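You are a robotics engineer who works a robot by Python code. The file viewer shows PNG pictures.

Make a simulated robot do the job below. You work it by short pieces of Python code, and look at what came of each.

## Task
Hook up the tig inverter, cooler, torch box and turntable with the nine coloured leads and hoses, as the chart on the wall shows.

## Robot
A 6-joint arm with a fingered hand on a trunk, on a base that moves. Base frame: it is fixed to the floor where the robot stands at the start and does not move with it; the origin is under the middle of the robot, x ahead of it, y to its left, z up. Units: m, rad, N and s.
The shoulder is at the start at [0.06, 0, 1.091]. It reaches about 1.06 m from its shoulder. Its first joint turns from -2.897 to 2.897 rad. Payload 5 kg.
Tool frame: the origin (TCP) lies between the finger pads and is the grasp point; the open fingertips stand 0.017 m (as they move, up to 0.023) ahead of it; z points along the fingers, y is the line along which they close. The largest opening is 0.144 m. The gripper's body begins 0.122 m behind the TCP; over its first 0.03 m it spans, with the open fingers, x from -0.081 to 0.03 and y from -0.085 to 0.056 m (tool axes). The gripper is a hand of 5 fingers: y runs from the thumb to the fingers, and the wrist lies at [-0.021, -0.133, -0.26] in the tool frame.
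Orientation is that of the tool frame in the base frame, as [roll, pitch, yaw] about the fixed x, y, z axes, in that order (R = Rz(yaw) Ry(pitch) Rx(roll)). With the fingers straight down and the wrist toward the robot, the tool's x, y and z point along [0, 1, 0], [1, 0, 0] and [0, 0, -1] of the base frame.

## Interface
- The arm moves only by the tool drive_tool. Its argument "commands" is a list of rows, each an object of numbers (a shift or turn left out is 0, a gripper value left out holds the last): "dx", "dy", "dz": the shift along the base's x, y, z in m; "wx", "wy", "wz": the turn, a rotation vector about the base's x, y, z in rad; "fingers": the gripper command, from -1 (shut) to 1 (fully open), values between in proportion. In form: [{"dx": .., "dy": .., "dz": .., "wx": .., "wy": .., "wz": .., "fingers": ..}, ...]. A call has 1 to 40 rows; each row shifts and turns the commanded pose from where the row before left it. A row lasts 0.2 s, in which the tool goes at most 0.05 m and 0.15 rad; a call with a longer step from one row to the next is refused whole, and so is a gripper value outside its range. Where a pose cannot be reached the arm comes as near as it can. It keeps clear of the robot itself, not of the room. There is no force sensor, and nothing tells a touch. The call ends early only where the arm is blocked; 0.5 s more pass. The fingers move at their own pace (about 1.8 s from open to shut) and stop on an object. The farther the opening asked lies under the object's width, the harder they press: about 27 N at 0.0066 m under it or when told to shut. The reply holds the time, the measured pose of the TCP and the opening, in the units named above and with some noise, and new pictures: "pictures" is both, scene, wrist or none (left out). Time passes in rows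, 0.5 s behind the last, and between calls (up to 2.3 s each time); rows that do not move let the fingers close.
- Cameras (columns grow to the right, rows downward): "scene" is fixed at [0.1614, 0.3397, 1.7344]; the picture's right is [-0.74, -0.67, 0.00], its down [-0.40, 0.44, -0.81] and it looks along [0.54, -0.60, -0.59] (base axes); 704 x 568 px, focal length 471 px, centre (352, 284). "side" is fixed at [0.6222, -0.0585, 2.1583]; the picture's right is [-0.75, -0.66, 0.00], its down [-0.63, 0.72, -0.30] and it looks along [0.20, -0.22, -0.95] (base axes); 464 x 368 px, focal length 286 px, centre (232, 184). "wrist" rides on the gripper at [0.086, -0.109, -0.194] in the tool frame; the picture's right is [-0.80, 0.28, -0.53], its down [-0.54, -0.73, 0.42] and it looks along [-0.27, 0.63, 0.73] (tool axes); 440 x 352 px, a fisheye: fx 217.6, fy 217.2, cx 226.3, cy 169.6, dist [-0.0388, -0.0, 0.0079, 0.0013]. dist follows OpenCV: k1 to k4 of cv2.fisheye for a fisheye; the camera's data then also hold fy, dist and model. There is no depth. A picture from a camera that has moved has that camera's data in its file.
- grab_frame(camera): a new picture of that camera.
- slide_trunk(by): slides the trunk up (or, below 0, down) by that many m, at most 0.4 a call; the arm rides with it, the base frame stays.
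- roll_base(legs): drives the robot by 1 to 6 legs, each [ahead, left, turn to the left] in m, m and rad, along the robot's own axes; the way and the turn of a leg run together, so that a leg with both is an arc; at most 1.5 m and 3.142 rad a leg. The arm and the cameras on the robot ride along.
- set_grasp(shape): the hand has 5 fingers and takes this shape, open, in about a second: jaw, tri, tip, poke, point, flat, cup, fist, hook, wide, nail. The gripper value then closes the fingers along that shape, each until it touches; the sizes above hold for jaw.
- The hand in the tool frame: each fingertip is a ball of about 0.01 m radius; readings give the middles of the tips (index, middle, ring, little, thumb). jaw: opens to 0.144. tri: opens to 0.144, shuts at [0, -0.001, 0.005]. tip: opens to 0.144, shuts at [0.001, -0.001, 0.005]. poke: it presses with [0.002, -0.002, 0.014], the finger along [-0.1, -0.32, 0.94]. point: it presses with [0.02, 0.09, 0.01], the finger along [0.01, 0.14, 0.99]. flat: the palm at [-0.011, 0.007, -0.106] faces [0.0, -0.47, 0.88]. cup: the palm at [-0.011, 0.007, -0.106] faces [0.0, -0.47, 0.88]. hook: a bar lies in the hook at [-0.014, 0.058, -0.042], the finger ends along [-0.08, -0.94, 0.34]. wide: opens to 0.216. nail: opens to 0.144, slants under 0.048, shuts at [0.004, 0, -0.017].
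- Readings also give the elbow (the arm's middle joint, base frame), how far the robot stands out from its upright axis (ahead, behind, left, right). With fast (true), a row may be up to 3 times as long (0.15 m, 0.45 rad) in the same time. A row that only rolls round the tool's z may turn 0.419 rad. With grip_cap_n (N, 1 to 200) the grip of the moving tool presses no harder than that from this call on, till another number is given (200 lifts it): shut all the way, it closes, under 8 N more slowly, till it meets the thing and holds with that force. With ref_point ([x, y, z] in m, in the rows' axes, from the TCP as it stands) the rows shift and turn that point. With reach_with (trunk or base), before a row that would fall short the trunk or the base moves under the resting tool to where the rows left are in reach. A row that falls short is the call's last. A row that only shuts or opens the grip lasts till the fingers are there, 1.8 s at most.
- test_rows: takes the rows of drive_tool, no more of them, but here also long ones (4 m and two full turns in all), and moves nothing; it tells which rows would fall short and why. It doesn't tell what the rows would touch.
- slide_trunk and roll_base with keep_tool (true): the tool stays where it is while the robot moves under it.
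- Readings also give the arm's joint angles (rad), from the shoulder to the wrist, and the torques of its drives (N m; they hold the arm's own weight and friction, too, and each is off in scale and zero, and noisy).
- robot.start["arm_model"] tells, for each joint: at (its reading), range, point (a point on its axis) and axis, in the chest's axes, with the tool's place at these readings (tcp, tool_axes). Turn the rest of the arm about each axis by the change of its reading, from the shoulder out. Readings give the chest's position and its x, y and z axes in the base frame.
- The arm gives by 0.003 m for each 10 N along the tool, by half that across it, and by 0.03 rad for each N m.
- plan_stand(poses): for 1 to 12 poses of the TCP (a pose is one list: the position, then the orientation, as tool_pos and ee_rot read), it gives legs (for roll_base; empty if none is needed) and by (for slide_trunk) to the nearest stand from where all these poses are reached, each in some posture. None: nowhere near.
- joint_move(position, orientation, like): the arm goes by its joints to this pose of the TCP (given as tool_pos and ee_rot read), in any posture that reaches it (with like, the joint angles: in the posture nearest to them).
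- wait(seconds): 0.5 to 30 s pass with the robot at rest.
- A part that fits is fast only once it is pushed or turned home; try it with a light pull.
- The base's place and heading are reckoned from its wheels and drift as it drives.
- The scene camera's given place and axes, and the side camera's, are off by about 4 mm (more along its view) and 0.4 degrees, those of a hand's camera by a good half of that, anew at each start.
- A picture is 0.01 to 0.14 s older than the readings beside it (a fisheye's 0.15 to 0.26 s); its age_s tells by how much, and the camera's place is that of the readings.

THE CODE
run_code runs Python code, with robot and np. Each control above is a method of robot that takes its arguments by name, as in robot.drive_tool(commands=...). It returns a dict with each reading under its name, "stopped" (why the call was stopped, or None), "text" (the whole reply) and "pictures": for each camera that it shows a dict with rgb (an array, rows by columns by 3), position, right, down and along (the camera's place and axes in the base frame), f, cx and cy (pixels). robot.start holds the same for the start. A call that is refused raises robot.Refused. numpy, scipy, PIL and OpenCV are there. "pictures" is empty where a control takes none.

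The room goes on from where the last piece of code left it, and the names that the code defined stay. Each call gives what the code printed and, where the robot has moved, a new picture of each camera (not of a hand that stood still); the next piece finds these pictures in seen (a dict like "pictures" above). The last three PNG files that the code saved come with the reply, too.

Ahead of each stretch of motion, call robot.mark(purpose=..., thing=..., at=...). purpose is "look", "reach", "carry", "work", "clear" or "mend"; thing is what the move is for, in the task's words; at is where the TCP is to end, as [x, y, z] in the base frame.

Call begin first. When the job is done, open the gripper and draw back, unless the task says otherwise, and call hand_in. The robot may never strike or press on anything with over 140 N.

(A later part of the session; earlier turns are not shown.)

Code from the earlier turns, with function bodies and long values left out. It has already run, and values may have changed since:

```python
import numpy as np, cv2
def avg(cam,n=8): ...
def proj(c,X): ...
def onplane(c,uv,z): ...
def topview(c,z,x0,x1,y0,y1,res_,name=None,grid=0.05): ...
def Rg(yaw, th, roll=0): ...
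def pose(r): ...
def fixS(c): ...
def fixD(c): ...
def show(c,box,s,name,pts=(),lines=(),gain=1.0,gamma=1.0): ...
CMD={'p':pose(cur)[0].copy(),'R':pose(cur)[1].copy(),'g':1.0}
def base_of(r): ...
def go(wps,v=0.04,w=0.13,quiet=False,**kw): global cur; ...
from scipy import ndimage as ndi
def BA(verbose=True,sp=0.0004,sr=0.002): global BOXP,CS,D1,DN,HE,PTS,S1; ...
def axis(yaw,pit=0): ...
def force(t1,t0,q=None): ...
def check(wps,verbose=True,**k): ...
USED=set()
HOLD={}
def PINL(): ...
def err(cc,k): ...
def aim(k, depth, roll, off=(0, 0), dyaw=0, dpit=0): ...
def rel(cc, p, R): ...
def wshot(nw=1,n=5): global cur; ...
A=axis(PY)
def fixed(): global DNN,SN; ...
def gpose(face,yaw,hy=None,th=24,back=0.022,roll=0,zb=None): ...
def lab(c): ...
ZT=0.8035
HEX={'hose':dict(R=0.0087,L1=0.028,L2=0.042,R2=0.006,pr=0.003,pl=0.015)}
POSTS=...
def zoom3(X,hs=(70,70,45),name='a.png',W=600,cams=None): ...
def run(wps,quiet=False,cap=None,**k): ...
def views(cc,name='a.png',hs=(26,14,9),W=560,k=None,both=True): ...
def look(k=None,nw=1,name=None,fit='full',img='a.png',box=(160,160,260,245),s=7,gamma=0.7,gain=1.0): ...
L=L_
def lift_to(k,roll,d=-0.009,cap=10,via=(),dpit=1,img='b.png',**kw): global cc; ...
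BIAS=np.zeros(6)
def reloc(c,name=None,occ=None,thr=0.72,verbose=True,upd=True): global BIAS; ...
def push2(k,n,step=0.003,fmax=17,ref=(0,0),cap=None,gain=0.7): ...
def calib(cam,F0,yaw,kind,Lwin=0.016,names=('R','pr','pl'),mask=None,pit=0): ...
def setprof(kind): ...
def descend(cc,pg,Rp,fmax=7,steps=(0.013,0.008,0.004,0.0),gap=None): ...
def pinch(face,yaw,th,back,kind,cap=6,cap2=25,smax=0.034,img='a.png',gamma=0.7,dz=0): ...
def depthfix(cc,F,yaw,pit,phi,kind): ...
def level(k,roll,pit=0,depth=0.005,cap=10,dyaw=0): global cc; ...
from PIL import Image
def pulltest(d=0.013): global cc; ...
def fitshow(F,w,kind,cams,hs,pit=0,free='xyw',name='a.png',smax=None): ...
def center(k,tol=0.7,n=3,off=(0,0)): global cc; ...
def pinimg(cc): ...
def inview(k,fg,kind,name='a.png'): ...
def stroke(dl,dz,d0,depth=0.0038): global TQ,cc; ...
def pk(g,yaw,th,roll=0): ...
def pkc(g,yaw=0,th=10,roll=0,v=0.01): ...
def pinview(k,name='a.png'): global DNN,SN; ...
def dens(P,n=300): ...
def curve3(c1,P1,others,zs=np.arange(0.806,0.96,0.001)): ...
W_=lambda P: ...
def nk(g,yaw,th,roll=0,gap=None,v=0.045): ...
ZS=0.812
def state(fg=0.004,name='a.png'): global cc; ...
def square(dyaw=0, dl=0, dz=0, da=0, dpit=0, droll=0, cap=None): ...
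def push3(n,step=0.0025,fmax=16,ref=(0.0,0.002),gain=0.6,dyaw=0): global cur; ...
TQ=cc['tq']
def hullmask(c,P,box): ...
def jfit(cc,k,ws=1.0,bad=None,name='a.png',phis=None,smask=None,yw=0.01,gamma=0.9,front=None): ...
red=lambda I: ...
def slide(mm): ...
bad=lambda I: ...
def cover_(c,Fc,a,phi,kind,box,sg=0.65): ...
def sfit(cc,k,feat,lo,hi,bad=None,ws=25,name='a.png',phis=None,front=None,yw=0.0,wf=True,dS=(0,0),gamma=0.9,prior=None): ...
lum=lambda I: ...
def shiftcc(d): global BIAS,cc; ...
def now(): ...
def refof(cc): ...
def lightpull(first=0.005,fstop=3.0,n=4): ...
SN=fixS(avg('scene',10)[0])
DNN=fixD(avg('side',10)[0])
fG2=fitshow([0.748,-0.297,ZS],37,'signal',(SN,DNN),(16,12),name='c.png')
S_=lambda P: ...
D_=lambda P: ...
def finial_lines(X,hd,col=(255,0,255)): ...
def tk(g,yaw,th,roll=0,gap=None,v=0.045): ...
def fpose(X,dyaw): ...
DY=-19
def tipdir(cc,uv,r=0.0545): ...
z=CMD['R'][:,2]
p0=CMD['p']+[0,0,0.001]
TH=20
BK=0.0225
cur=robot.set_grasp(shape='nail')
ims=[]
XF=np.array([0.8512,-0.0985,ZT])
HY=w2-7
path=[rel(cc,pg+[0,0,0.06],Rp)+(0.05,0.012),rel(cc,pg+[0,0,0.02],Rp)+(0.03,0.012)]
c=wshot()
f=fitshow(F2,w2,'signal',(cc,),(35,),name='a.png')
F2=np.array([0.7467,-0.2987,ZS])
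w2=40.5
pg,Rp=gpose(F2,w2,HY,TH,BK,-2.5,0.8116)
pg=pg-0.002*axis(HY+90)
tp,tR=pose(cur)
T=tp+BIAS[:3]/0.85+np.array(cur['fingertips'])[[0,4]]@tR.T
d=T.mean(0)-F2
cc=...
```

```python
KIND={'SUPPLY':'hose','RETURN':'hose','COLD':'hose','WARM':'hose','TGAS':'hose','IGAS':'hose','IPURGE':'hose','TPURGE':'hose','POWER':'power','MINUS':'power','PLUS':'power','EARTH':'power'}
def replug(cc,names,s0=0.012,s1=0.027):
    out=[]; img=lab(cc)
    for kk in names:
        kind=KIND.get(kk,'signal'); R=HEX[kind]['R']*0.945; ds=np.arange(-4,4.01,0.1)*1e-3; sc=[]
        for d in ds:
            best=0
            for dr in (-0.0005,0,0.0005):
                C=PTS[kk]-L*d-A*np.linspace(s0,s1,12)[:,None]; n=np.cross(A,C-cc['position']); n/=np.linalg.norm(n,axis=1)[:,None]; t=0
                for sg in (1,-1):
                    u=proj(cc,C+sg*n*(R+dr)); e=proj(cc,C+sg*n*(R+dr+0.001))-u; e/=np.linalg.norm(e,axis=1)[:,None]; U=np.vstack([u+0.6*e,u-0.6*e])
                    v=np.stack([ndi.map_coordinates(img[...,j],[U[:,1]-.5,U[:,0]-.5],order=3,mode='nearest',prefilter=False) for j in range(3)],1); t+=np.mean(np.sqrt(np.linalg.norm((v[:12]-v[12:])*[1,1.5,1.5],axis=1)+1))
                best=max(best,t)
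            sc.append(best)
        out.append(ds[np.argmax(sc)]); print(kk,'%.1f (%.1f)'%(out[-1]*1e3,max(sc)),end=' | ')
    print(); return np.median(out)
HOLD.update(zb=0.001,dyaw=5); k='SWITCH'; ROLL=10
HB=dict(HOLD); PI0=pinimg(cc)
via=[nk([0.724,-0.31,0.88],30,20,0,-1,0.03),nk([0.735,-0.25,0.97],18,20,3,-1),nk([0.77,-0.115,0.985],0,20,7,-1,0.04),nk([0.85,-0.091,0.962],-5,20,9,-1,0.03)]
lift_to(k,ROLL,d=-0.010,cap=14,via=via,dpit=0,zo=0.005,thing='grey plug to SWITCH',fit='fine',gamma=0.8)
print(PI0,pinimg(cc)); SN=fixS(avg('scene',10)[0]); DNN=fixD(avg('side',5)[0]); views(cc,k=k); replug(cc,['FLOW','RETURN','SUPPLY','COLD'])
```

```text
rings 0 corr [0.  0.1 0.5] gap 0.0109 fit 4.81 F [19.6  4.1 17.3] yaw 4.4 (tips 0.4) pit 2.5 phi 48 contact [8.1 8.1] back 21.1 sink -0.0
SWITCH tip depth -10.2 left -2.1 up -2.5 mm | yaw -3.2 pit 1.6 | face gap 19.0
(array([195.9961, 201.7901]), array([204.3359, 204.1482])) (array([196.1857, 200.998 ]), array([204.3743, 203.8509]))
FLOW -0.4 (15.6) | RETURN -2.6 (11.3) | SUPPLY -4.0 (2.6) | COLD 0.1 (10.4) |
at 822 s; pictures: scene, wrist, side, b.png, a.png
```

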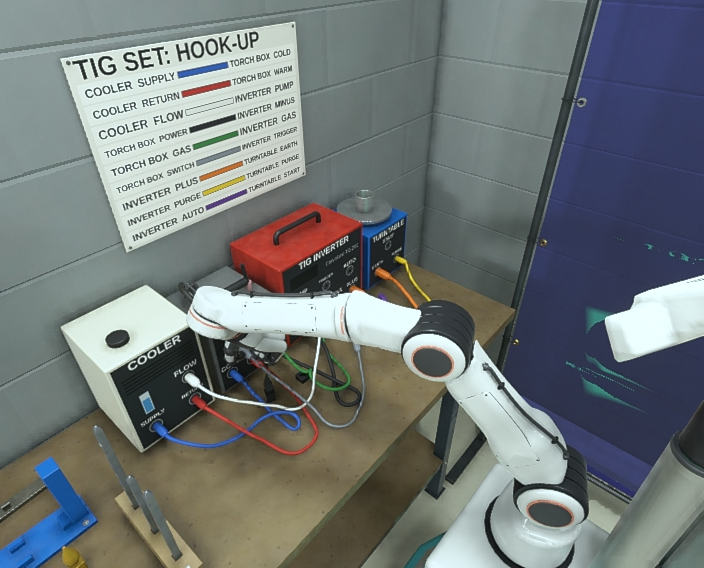

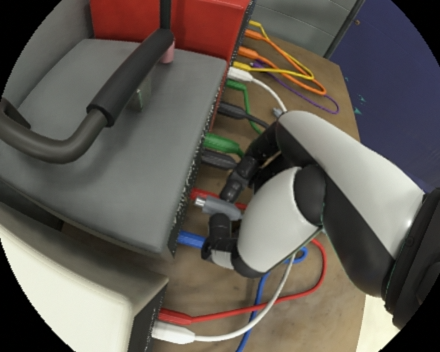

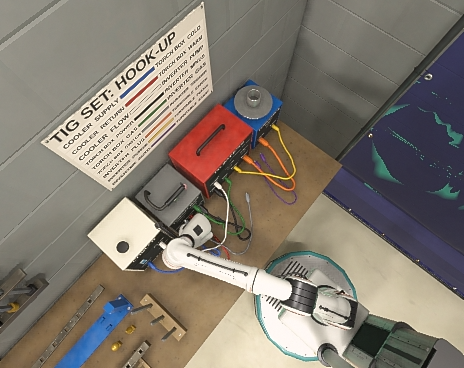

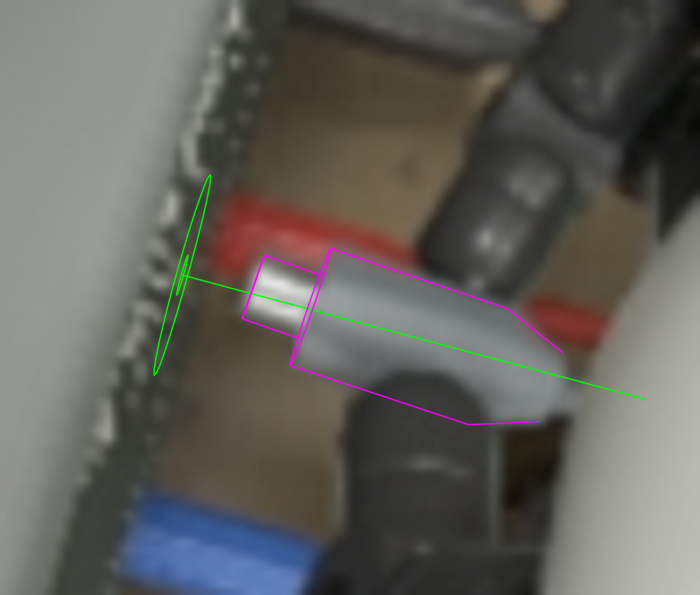

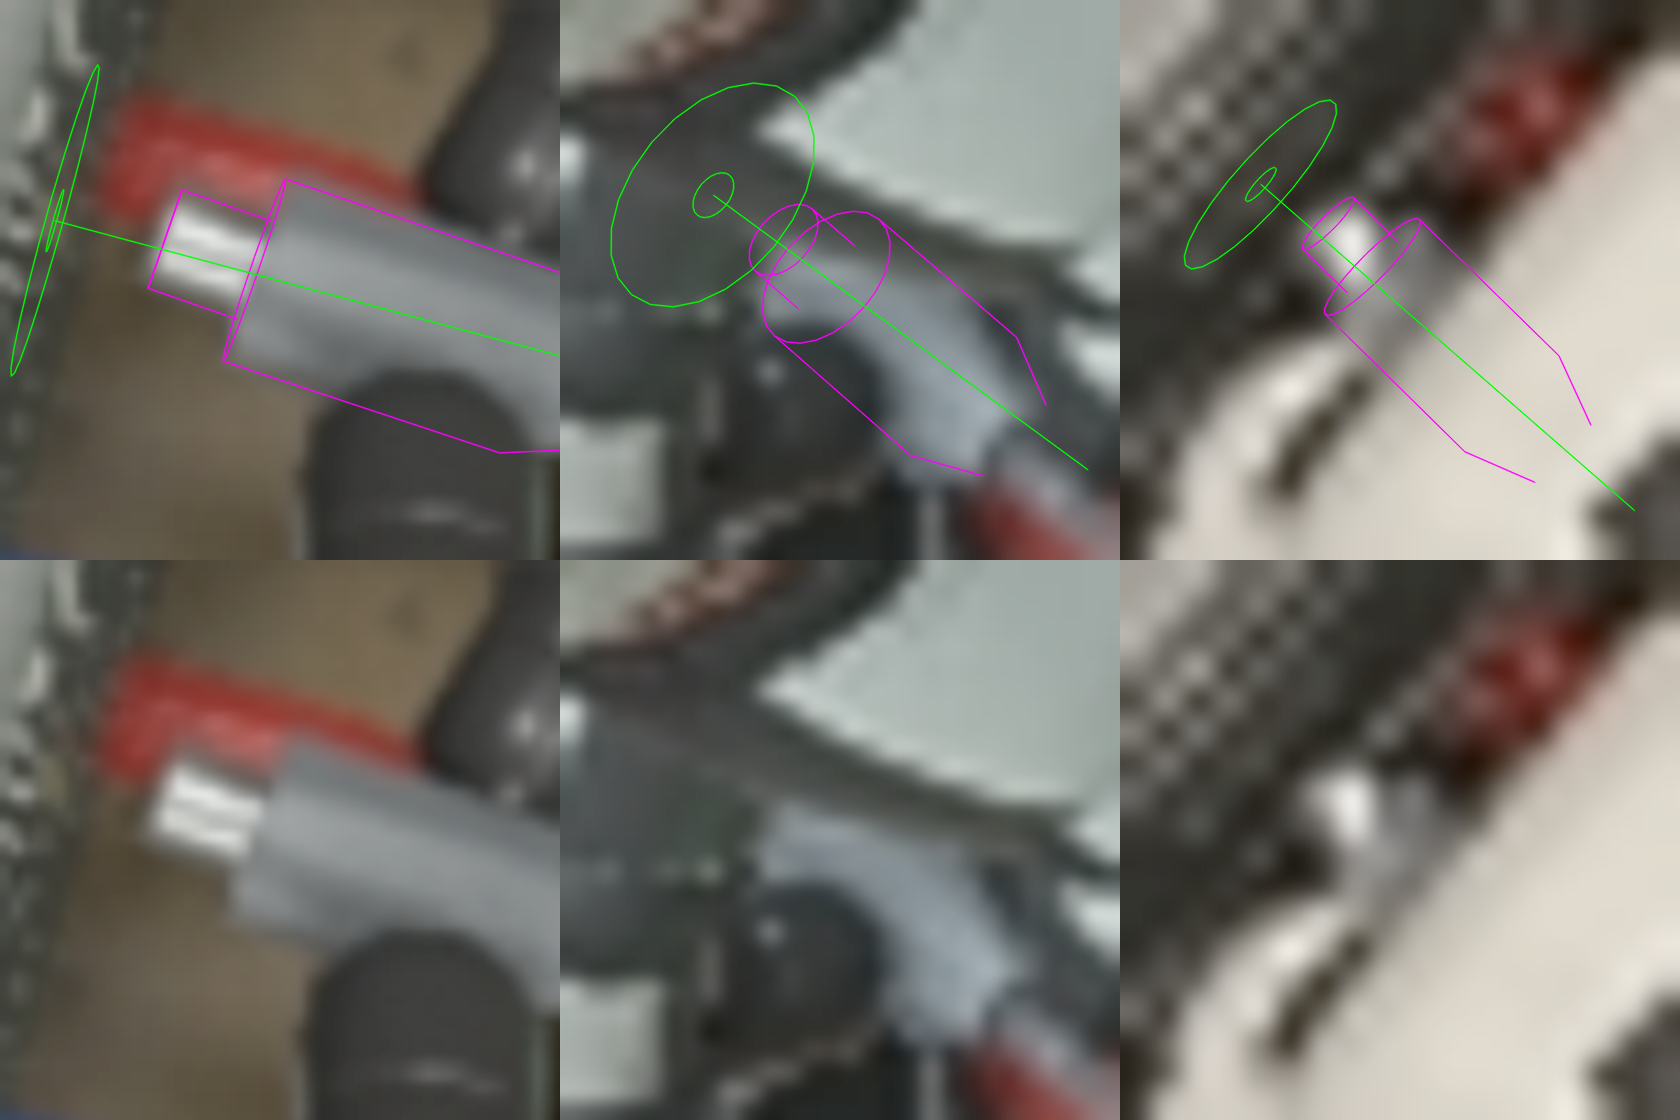

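```python
slide(-1.6); err(cc,k)
robot.mark(purpose='work',thing='grey plug into SWITCH',at=aim(k,PINL(),ROLL)[0].tolist())
path=[rel(cc,*aim(k,-0.0065,ROLL,(0,0),-1.0,0.5))+(None,0.003)]; assert check(path); go(path,w=0.05,quiet=True)
cc=look(k,fit=None,img='b.png',gamma=0.8); SN=fixS(avg('scene',14)[0]); DNN=fixD(avg('side',5)[0]); views(cc,k=k); replug(cc,['FLOW','COLD','TGAS','PUMP'])
```

```text
SWITCH tip depth -10.3 left -2.7 up -4.2 mm | yaw -3.2 pit 1.6 | face gap 19.1
rows 3 ikerr 0.0000 jump 0.02 marg 1.16 qend [-0.38  0.58  1.19 -1.07  1.67  1.76] clear {}
rings 0 corr [0.  0.1 0.5] gap 0.0109 SWITCH tip depth -5.7 left 1.9 up 0.3 mm | yaw -1.1 pit 0.5 | face gap 14.5
FLOW -0.9 (15.9) | COLD -0.8 (10.2) | TGAS -1.3 (8.8) | PUMP 2.7 (12.9) |
at 823 s; pictures: scene, wrist, side, b.png, a.png
```

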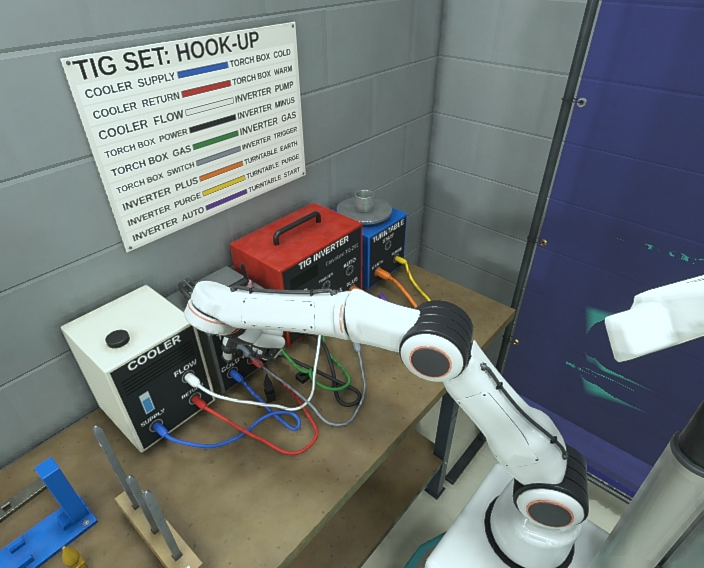

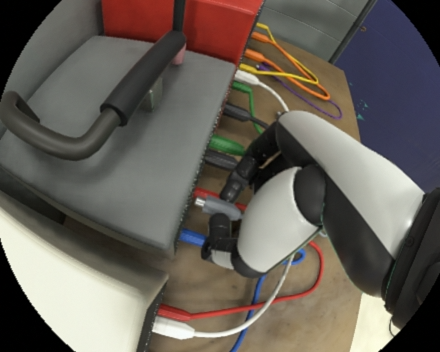

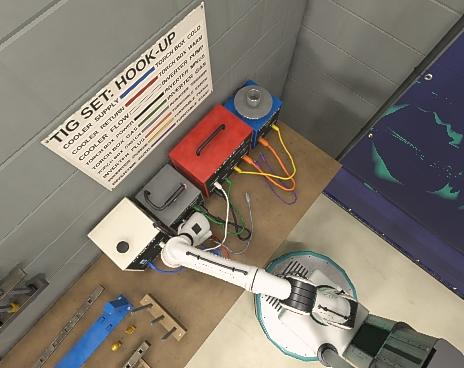

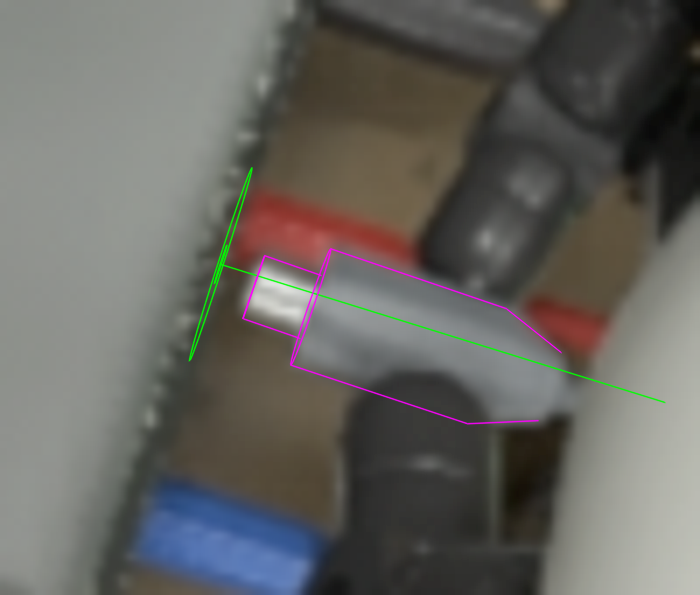

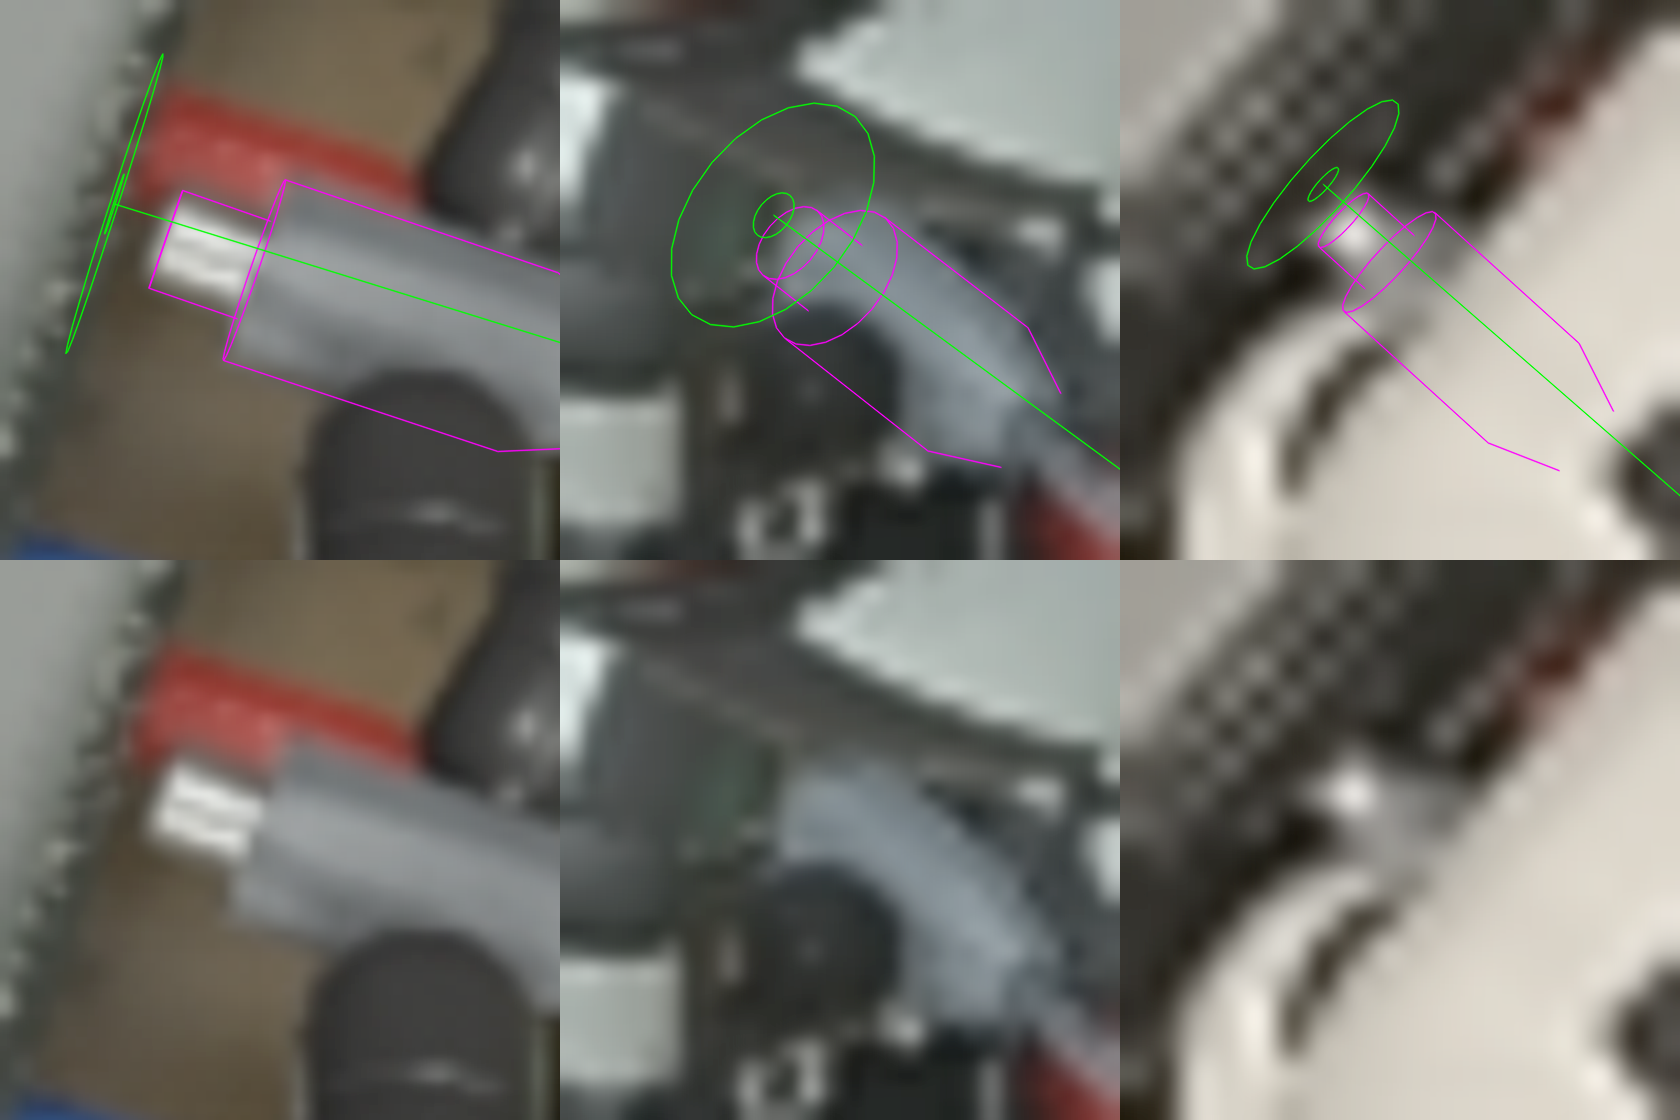

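```python
shiftcc([0,-0.0007,0]); stroke(-0.0008,0.0,-0.0057,0.0035)
```

```text
rings 0 corr [ 0.  -0.6  0.5] gap 0.0111 SWITCH tip depth 2.9 left 0.3 up -0.1 mm | yaw -1.2 pit 0.4 | face gap 5.9
[-3.  -0.8 -1.1]
at 825 s; pictures: scene, wrist, side, a.png
```

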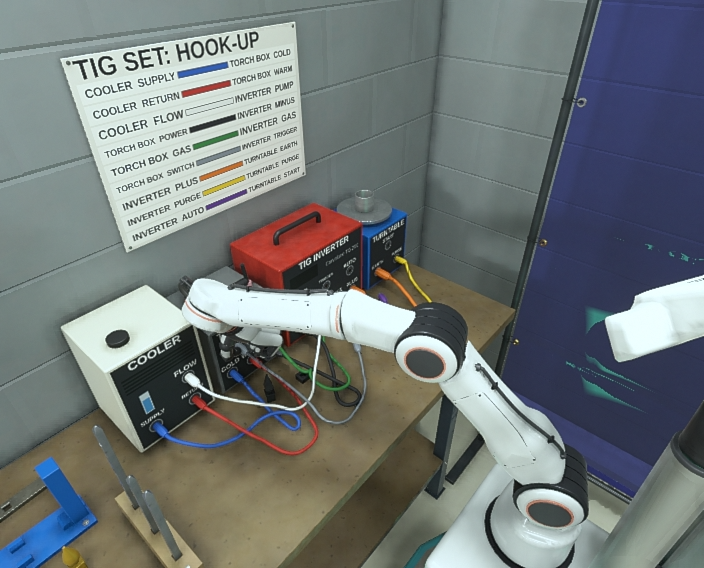

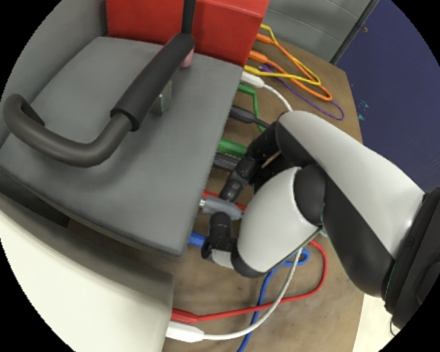

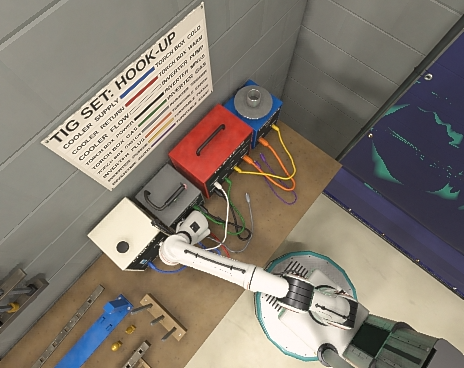

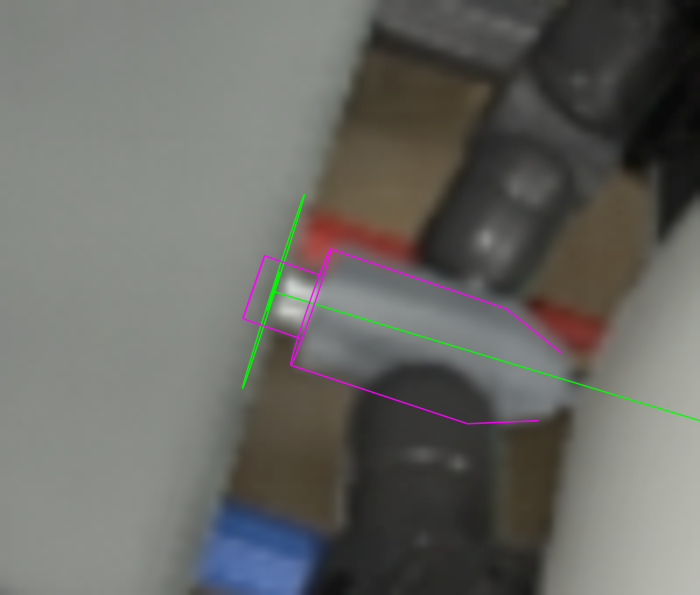

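```python
REF=refof(cc); square(da=0.0025,dl=0.0004,cap=20); print(force(cur['joint torques'],TQ))
push3(4,step=0.0022,ref=REF+[0.0004,0],fmax=12.5); state(0.0); print(cc['tips'][[0,4]])
```

```text
ref [0.5 3. ] now [1.4 2.7]
[-5.2 -0.4 -1.1]
[-7.3  0.3  0. ] tips depth [-24.9 -24.4] mid l,z [-0.7  3.7] toolx [0.0044 0.0026] gap 0.011
[-8.6 -1.8 -1. ] tips depth [-26.  -25.6] mid l,z [0.9 3. ] toolx [0.0044 0.0026] gap 0.0111
[-9.2 -2.3 -2.4] tips depth [-21.4 -21. ] mid l,z [1.  2.5] toolx [0.0044 0.0026] gap 0.0111
[-12.9  -4.4  -2.6] tips depth [-21.  -20.2] mid l,z [1.  2.4] toolx [0.004  0.0026] gap 0.0111
force [-12.3  -3.7  -3. ] gap 0.011 [[-0.021, -0.0153, -0.0017], [-0.0208, 0.0166, 0.0065]] [-2.4  1.5 -0.4]
[[ 0.004   0.0146 -0.016 ]
 [ 0.0026 -0.0181 -0.0193]]
at 829 s; pictures: scene, wrist, side, a.png
```

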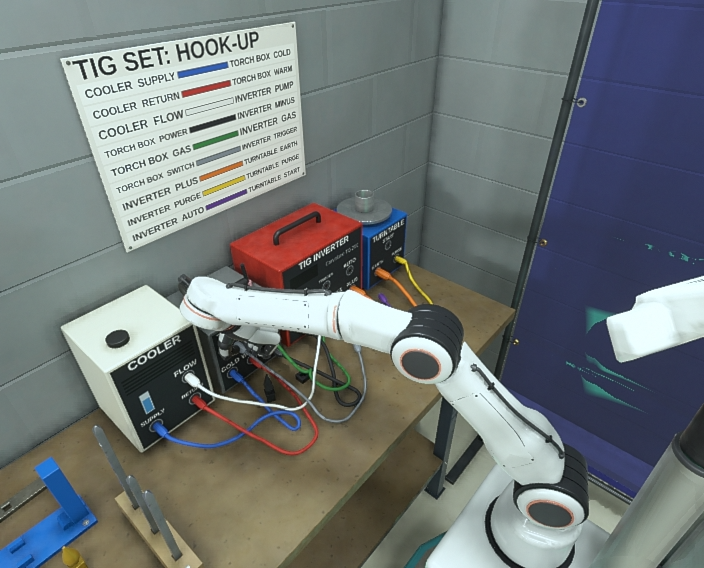

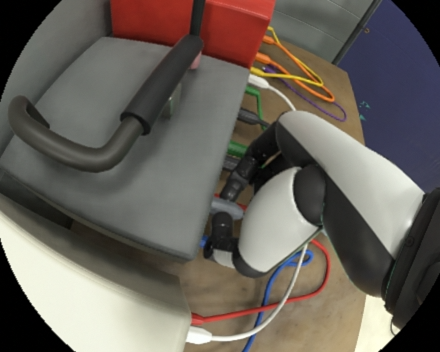

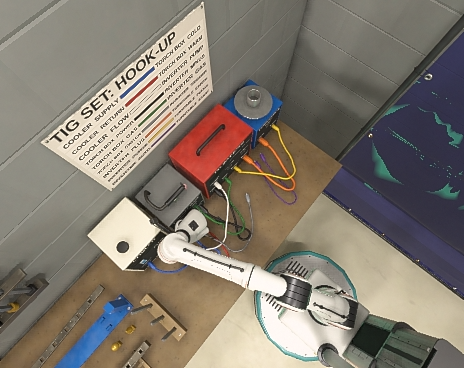

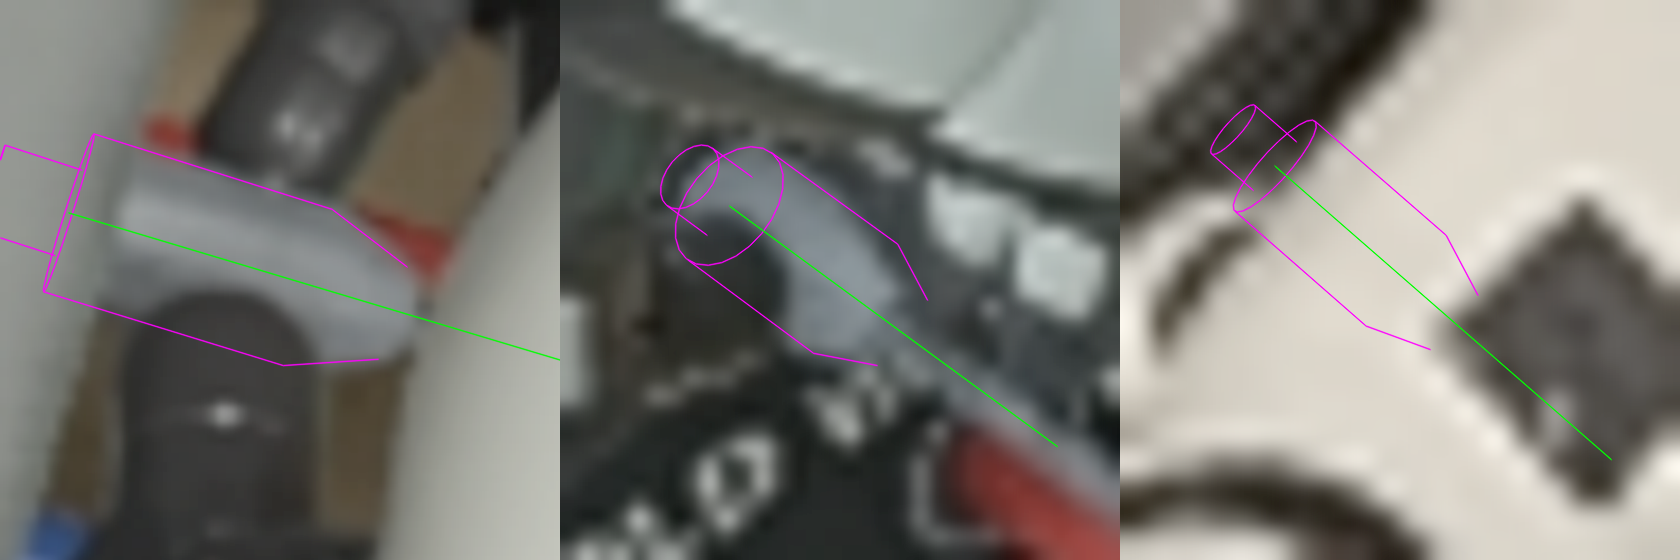

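```python
lightpull(first=0.0065)
X=onplane(DNN,(247,192),ZS); print(X)
topview(DNN,0.8065,0.5,0.98,-0.6,0.0,0.0005,'b.png');
```

```text
[-1.6 -1.8 -2.8] [-22.1 -19.1]
[ 5.5 -1.  -3.7] [-23.2 -19.7]
force [ 2.9 -0.9 -2. ] gap 0.0107 [[-0.0231, -0.0144, -0.0007], [-0.0201, 0.0173, 0.0064]] [3.3 1.3 0.7]
[ 0.8265 -0.3953  0.812 ]
at 831 s; pictures: scene, wrist, side, a.png, b.png
```

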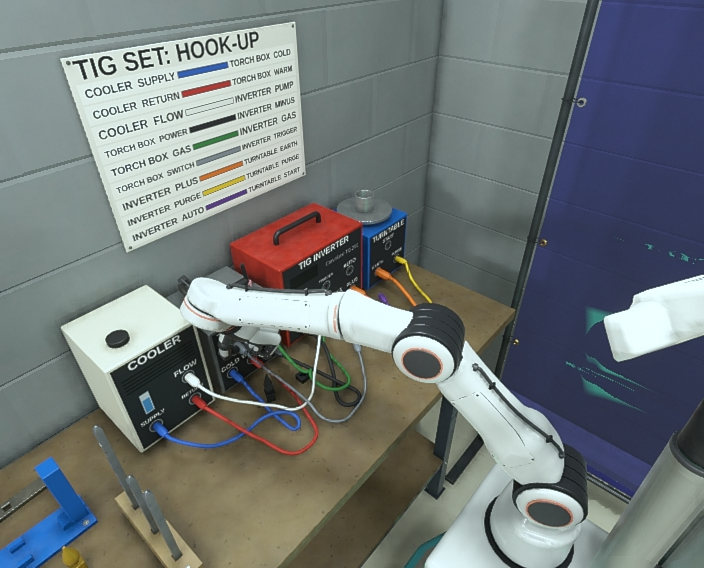

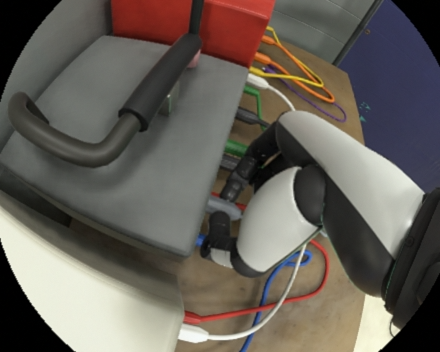

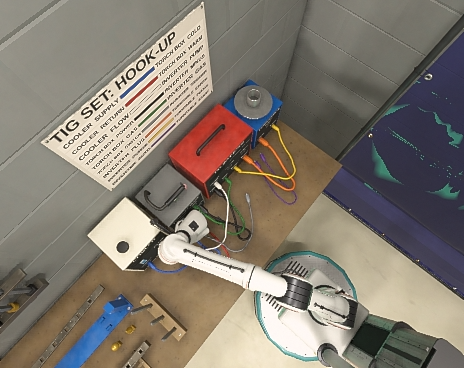

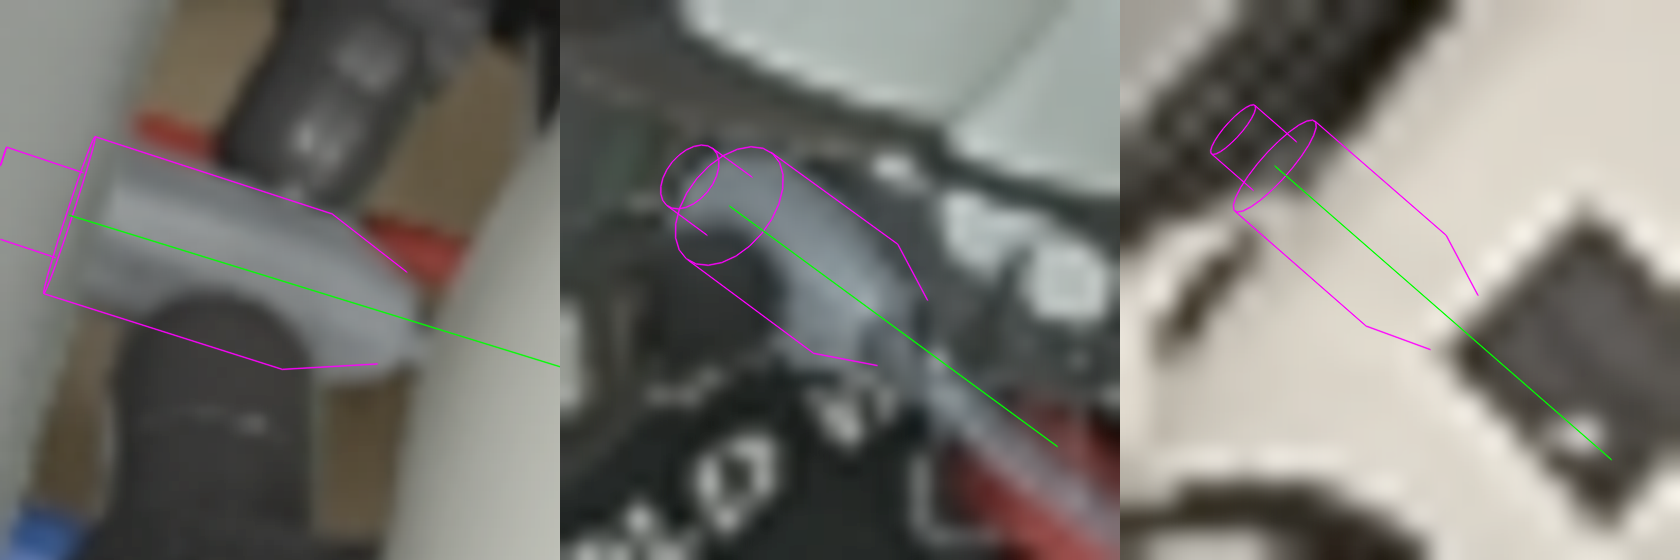

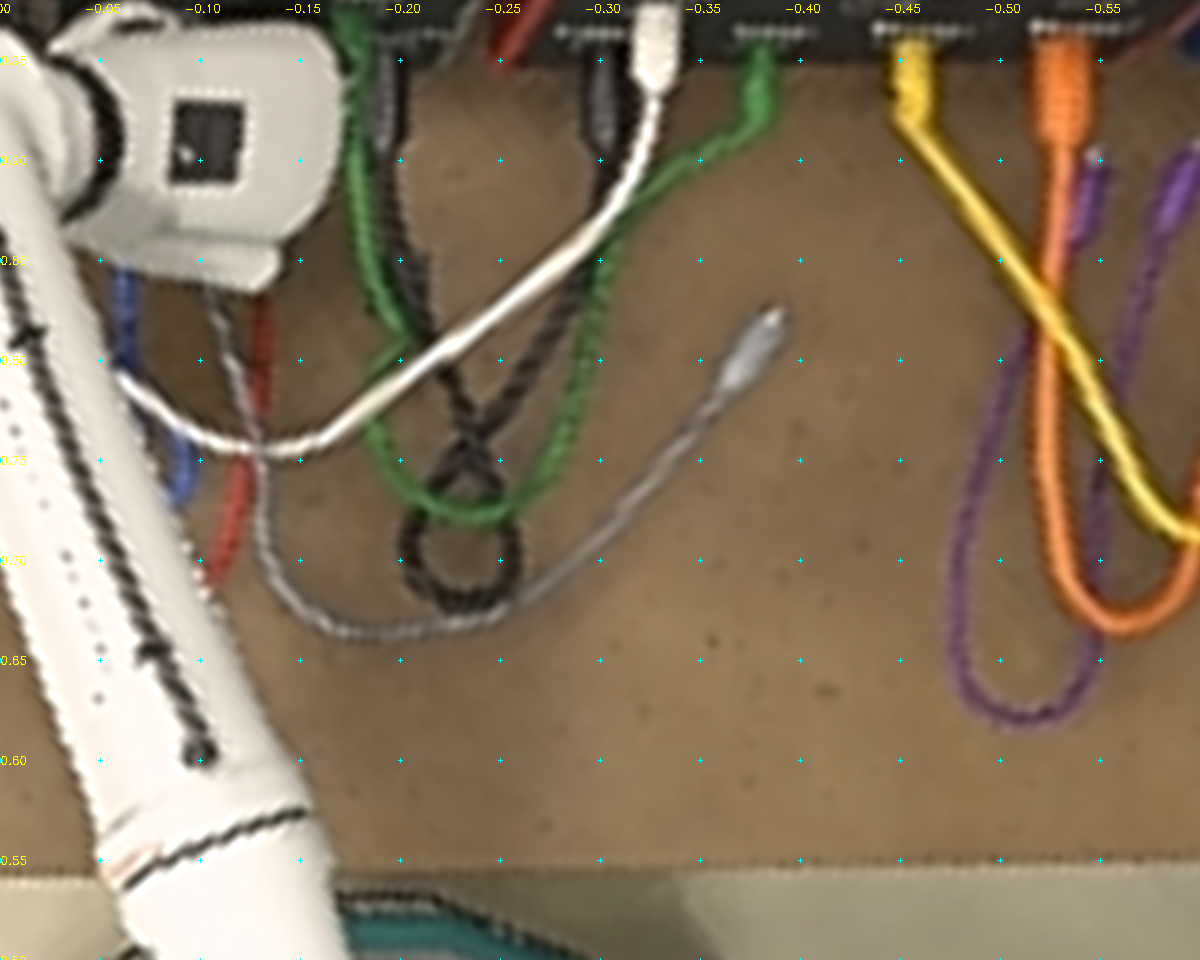

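```python
f=fitshow([0.818,-0.385,ZS],-34,'signal',(DNN,),(12,),name='b.png'); F1,w1=f[0].copy(),f[1]; HY=w1-5
pg,Rp=gpose(F1,w1,HY,TH,BK,-2.5,0.8116); pg=pg-0.002*axis(HY+90)
pt=CMD['p']-CMD['R'][:,2]*0.04-A*0.008
robot.mark(purpose='clear',thing='grey plug in SWITCH',at=pt.tolist())
go([(CMD['p']+A*0.002,None,0.026)],quiet=True); USED.add('SWITCH')
robot.mark(purpose='reach',thing='second grey plug',at=pg.tolist())
path=[(pt,None,0.026,0.022),nk([0.85,-0.17,1.02],-12,20,6,0.032),nk([0.80,-0.34,0.96],-32,20,0),(pg+[0,0,0.07],Rp,0.032,0.04),(pg+[0,0,0.022],Rp,0.032,0.025)]
run(path,up=1,down=1.5,sm=0.015)
c=wshot(); cc=reloc(c); f=fitshow(F1,w1,'signal',(cc,),(35,),name='a.png'); print(c['gap']); fixed(); zoom3([0.85,-0.1,0.88],hs=(45,30),cams=(SN,DNN),name='c.png')
```

```text
(array([ 0.8163, -0.3829,  0.812 ]), np.float64(-33.64183351754376), 0.0, np.float64(5.762404083808456))
rows 14 ikerr 0.0000 jump 0.08 marg 0.78 qend [-0.06  0.53  1.61 -1.22  1.64  2.23] clear {'thumb-torch': 28}
t835.0 tcp [ 0.8003 -0.3727  0.8184] err mm [2.1 1.8 2. ] rot [ 0.2 -0.4 -0.2] gap 0.0307 q [-0.07  0.53  1.61 -1.22  1.64  2.23]
reloc [ 0.1 -0.4  1.  -1.8 -0.5 -0.4] TRIGGER:0.94(0.0,-0.1) AUTO:0.94(-0.0,0.1) START:0.84(-0.0,0.0)
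(array([ 0.8179, -0.3858,  0.812 ]), np.float64(-35.53370658399417), 0.0, np.float64(3.826407021729057))
0.0307
at 836 s; pictures: scene, wrist, side, b.png, a.png, c.png
```

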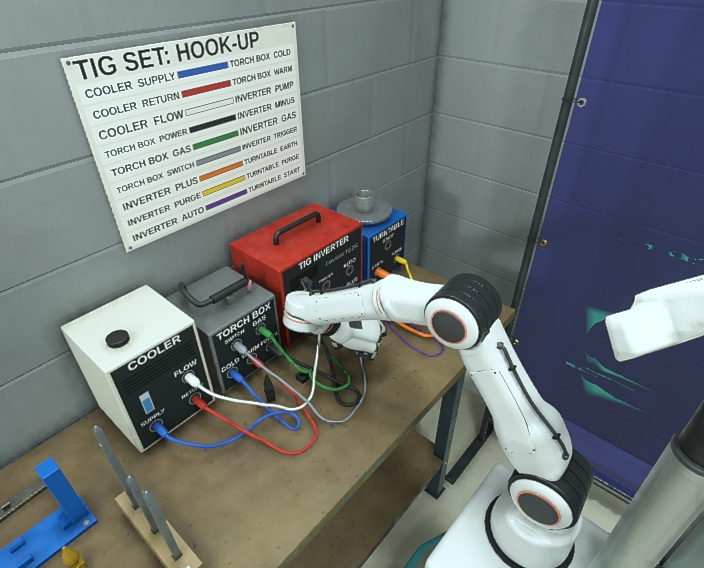

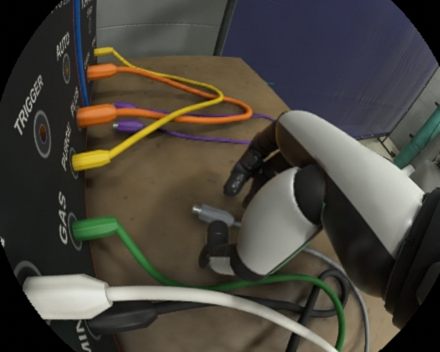

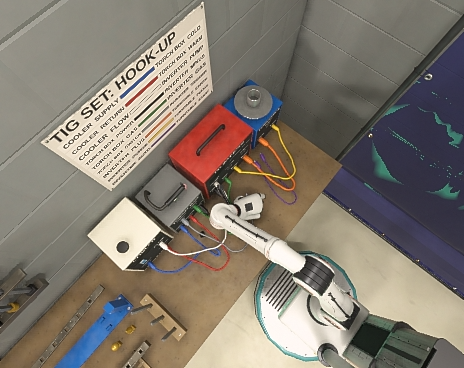

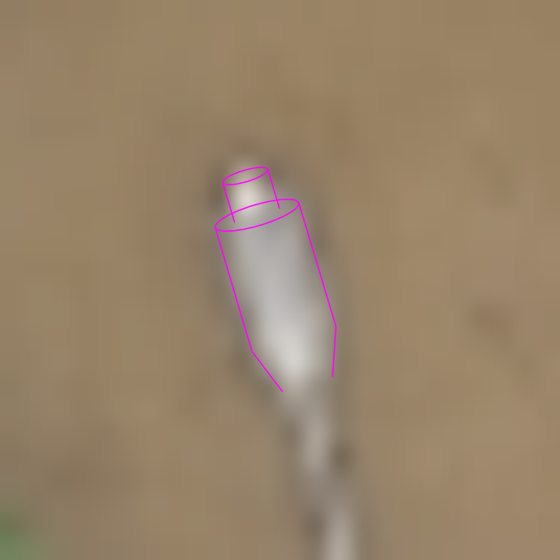

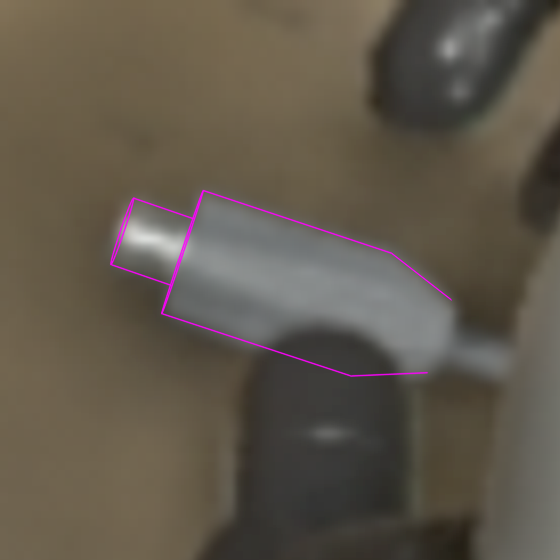

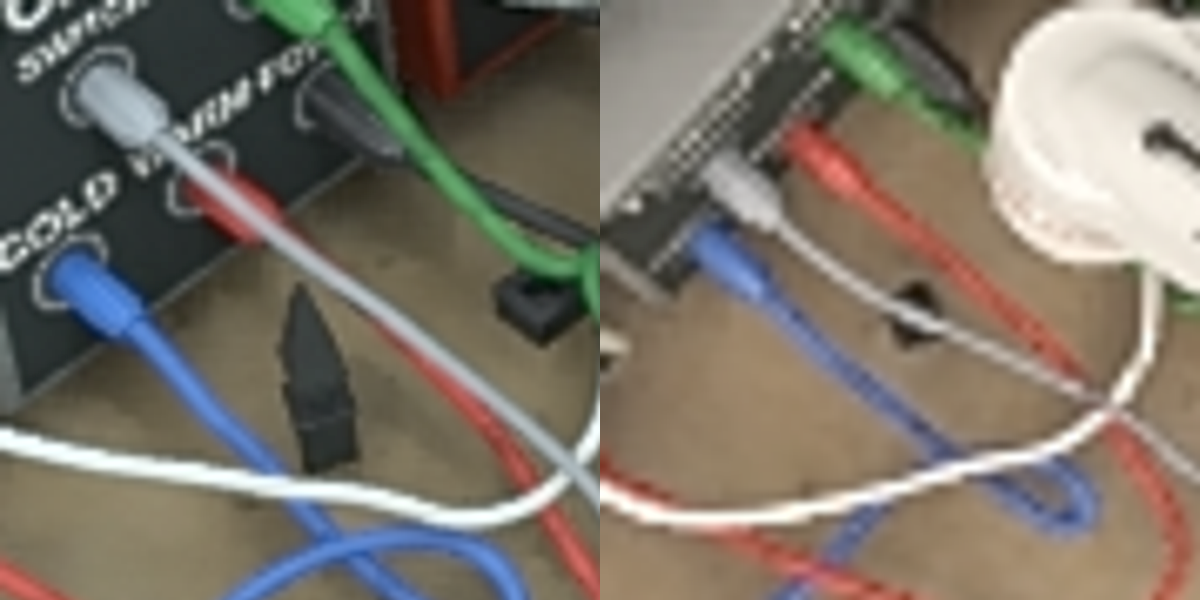

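```python
u=proj(SN,np.array([0.85,-0.1,0.88])); u2=proj(DNN,np.array([0.85,-0.1,0.88]))
S_=lambda P:np.array(P)/(600/90+0.05)+np.round(u-45); D_=lambda P:(np.array(P)-[600,0])/(600/60+0.05)+np.round(u2-30)
GY=curve3(SN,S_([(165,150),(240,210),(300,255),(370,305),(450,365),(530,430)]),[(DNN,D_([(775,222),(820,265),(880,302),(940,330),(1020,362),(1100,402),(1180,460)]))])
F1,w1=f[0].copy(),-35.0
pg,Rp=gpose(F1,w1,HY,TH,BK,-2.5,0.8116); pg=pg-0.0015*axis(HY+90)
descend(cc,pg,Rp,steps=(0.007,0.002,0.0),fmax=3)
tp,tR=pose(cur); T=tp+BIAS[:3]/0.85+np.array(cur['fingertips'])[[0,4]]@tR.T; d=T.mean(0)-F1; print(T.round(4),d@axis(w1),d@axis(w1+90))
if T[:,2].mean()<0.8138 and abs(d@axis(w1)+BK)<0.0025: cc=pinch(F1,w1,TH,BK,'signal',cap=6,cap2=22,smax=0.03,gamma=0.8)
```

```text
[ 0.898 -0.086  0.934] 0.1 | [ 0.861 -0.089  0.928] 0.0 | [ 0.838 -0.095  0.917] 0.0 | [ 0.813 -0.104  0.902] 0.0 | [ 0.787 -0.115  0.882] 0.0 | [ 0.757 -0.124  0.863] 0.1 | 
[ 0.9 -0.2 -0.6] [0.818  0.8171]
[ 1.8 -0.  -0.7] [0.8107 0.8107]
[1.2 0.4 5.6] [0.8101 0.8103]
[[ 0.7819 -0.3951  0.8109]
 [ 0.8163 -0.3522  0.811 ]] -0.022394941713671734 -0.0008617121792035003
gap 0.0118 0.0112 tips z [0.8115 0.813 ]
bench: dz bias 1.3 dyaw 2.5
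bench: dz bias 1.3 dyaw 2.5
fit 1.22 F [19.1  3.  17.9] yaw 3.3 (tips 0.8) pit 0.4 phi 46 contact [8.1 8.1] back 21.6 sink 0.3
at 840 s; pictures: scene, wrist, side, a.png
```

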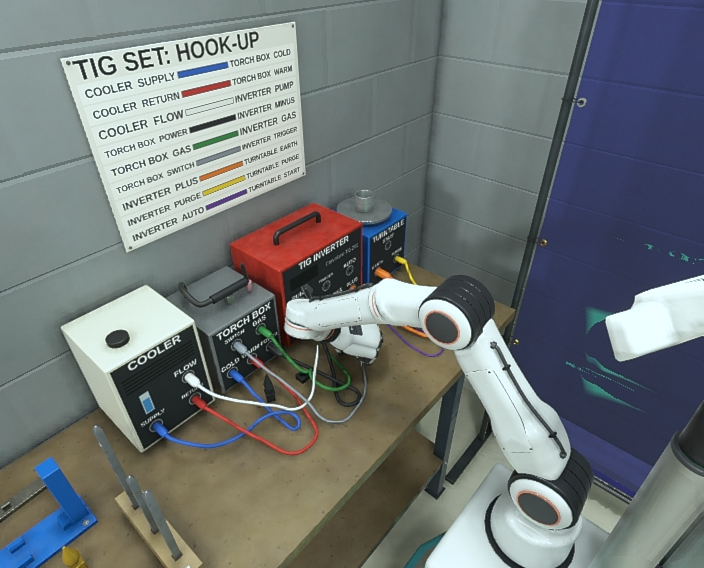

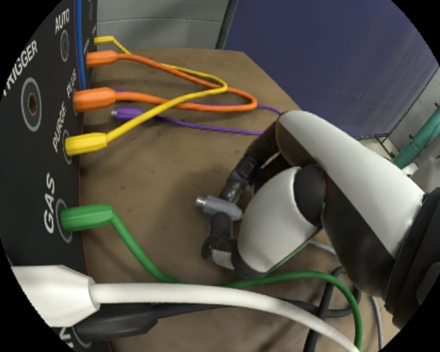

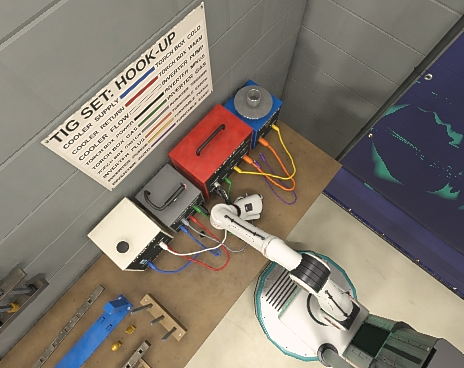

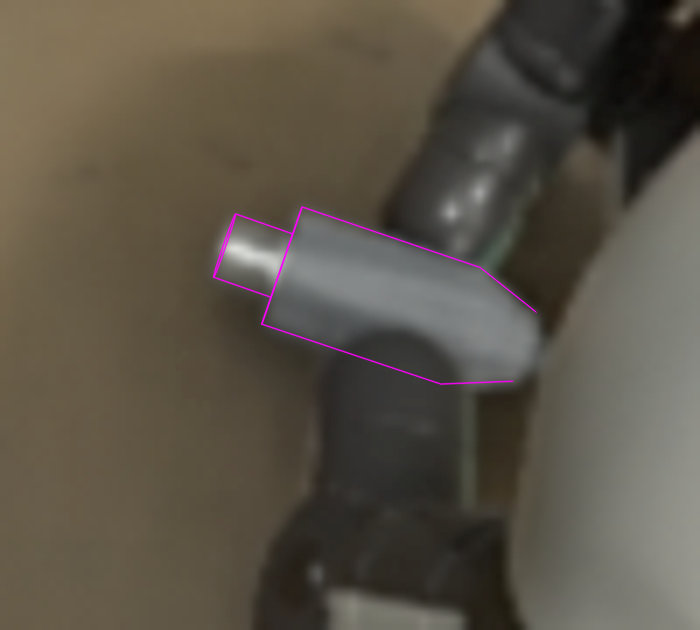

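```python
HOLD.update(zb=0.0022,dyaw=2); k='TRIGGER'; ROLL=15
HB=dict(HOLD); PI0=pinimg(cc); slide(-1.3)
via=[nk([0.795,-0.375,0.89],-34,20,1,-1,0.03),nk([0.80,-0.385,0.975],-20,20,7,-1,0.035),nk([0.855,-0.402,0.958],-5,20,12,-1,0.03)]
lift_to(k,ROLL,d=-0.008,cap=14,via=via,dpit=-1,zo=0.003,thing='grey plug to TRIGGER',fit='fine',gamma=0.8)
print(PI0,pinimg(cc)); SN=fixS(avg('scene',10)[0]); DNN=fixD(avg('side',5)[0]); views(cc,k=k); replug(cc,['PUMP','MINUS','IGAS','PLUS','EARTH','TGAS'])
```

```text
rings 0 corr [ 0.4 -0.1  1.1] gap 0.0111 fit 6.87 F [20.   3.1 17.6] yaw 3.0 (tips 2.9) pit 10.4 phi 47 contact [8.1 8.1] back 22.1 sink 3.0
TRIGGER tip depth -7.9 left -0.9 up 3.5 mm | yaw -2.7 pit 8.8 | face gap 16.6
(array([197.0873, 200.0864]), array([205.2659, 202.9418])) (array([196.579 , 199.2484]), array([204.4251, 202.7909]))
PUMP -1.4 (14.8) | MINUS 2.1 (8.1) | IGAS 1.1 (9.5) | PLUS 0.5 (10.4) | EARTH 2.3 (11.4) | TGAS -3.1 (3.3) |
at 844 s; pictures: scene, wrist, side, b.png, a.png
```

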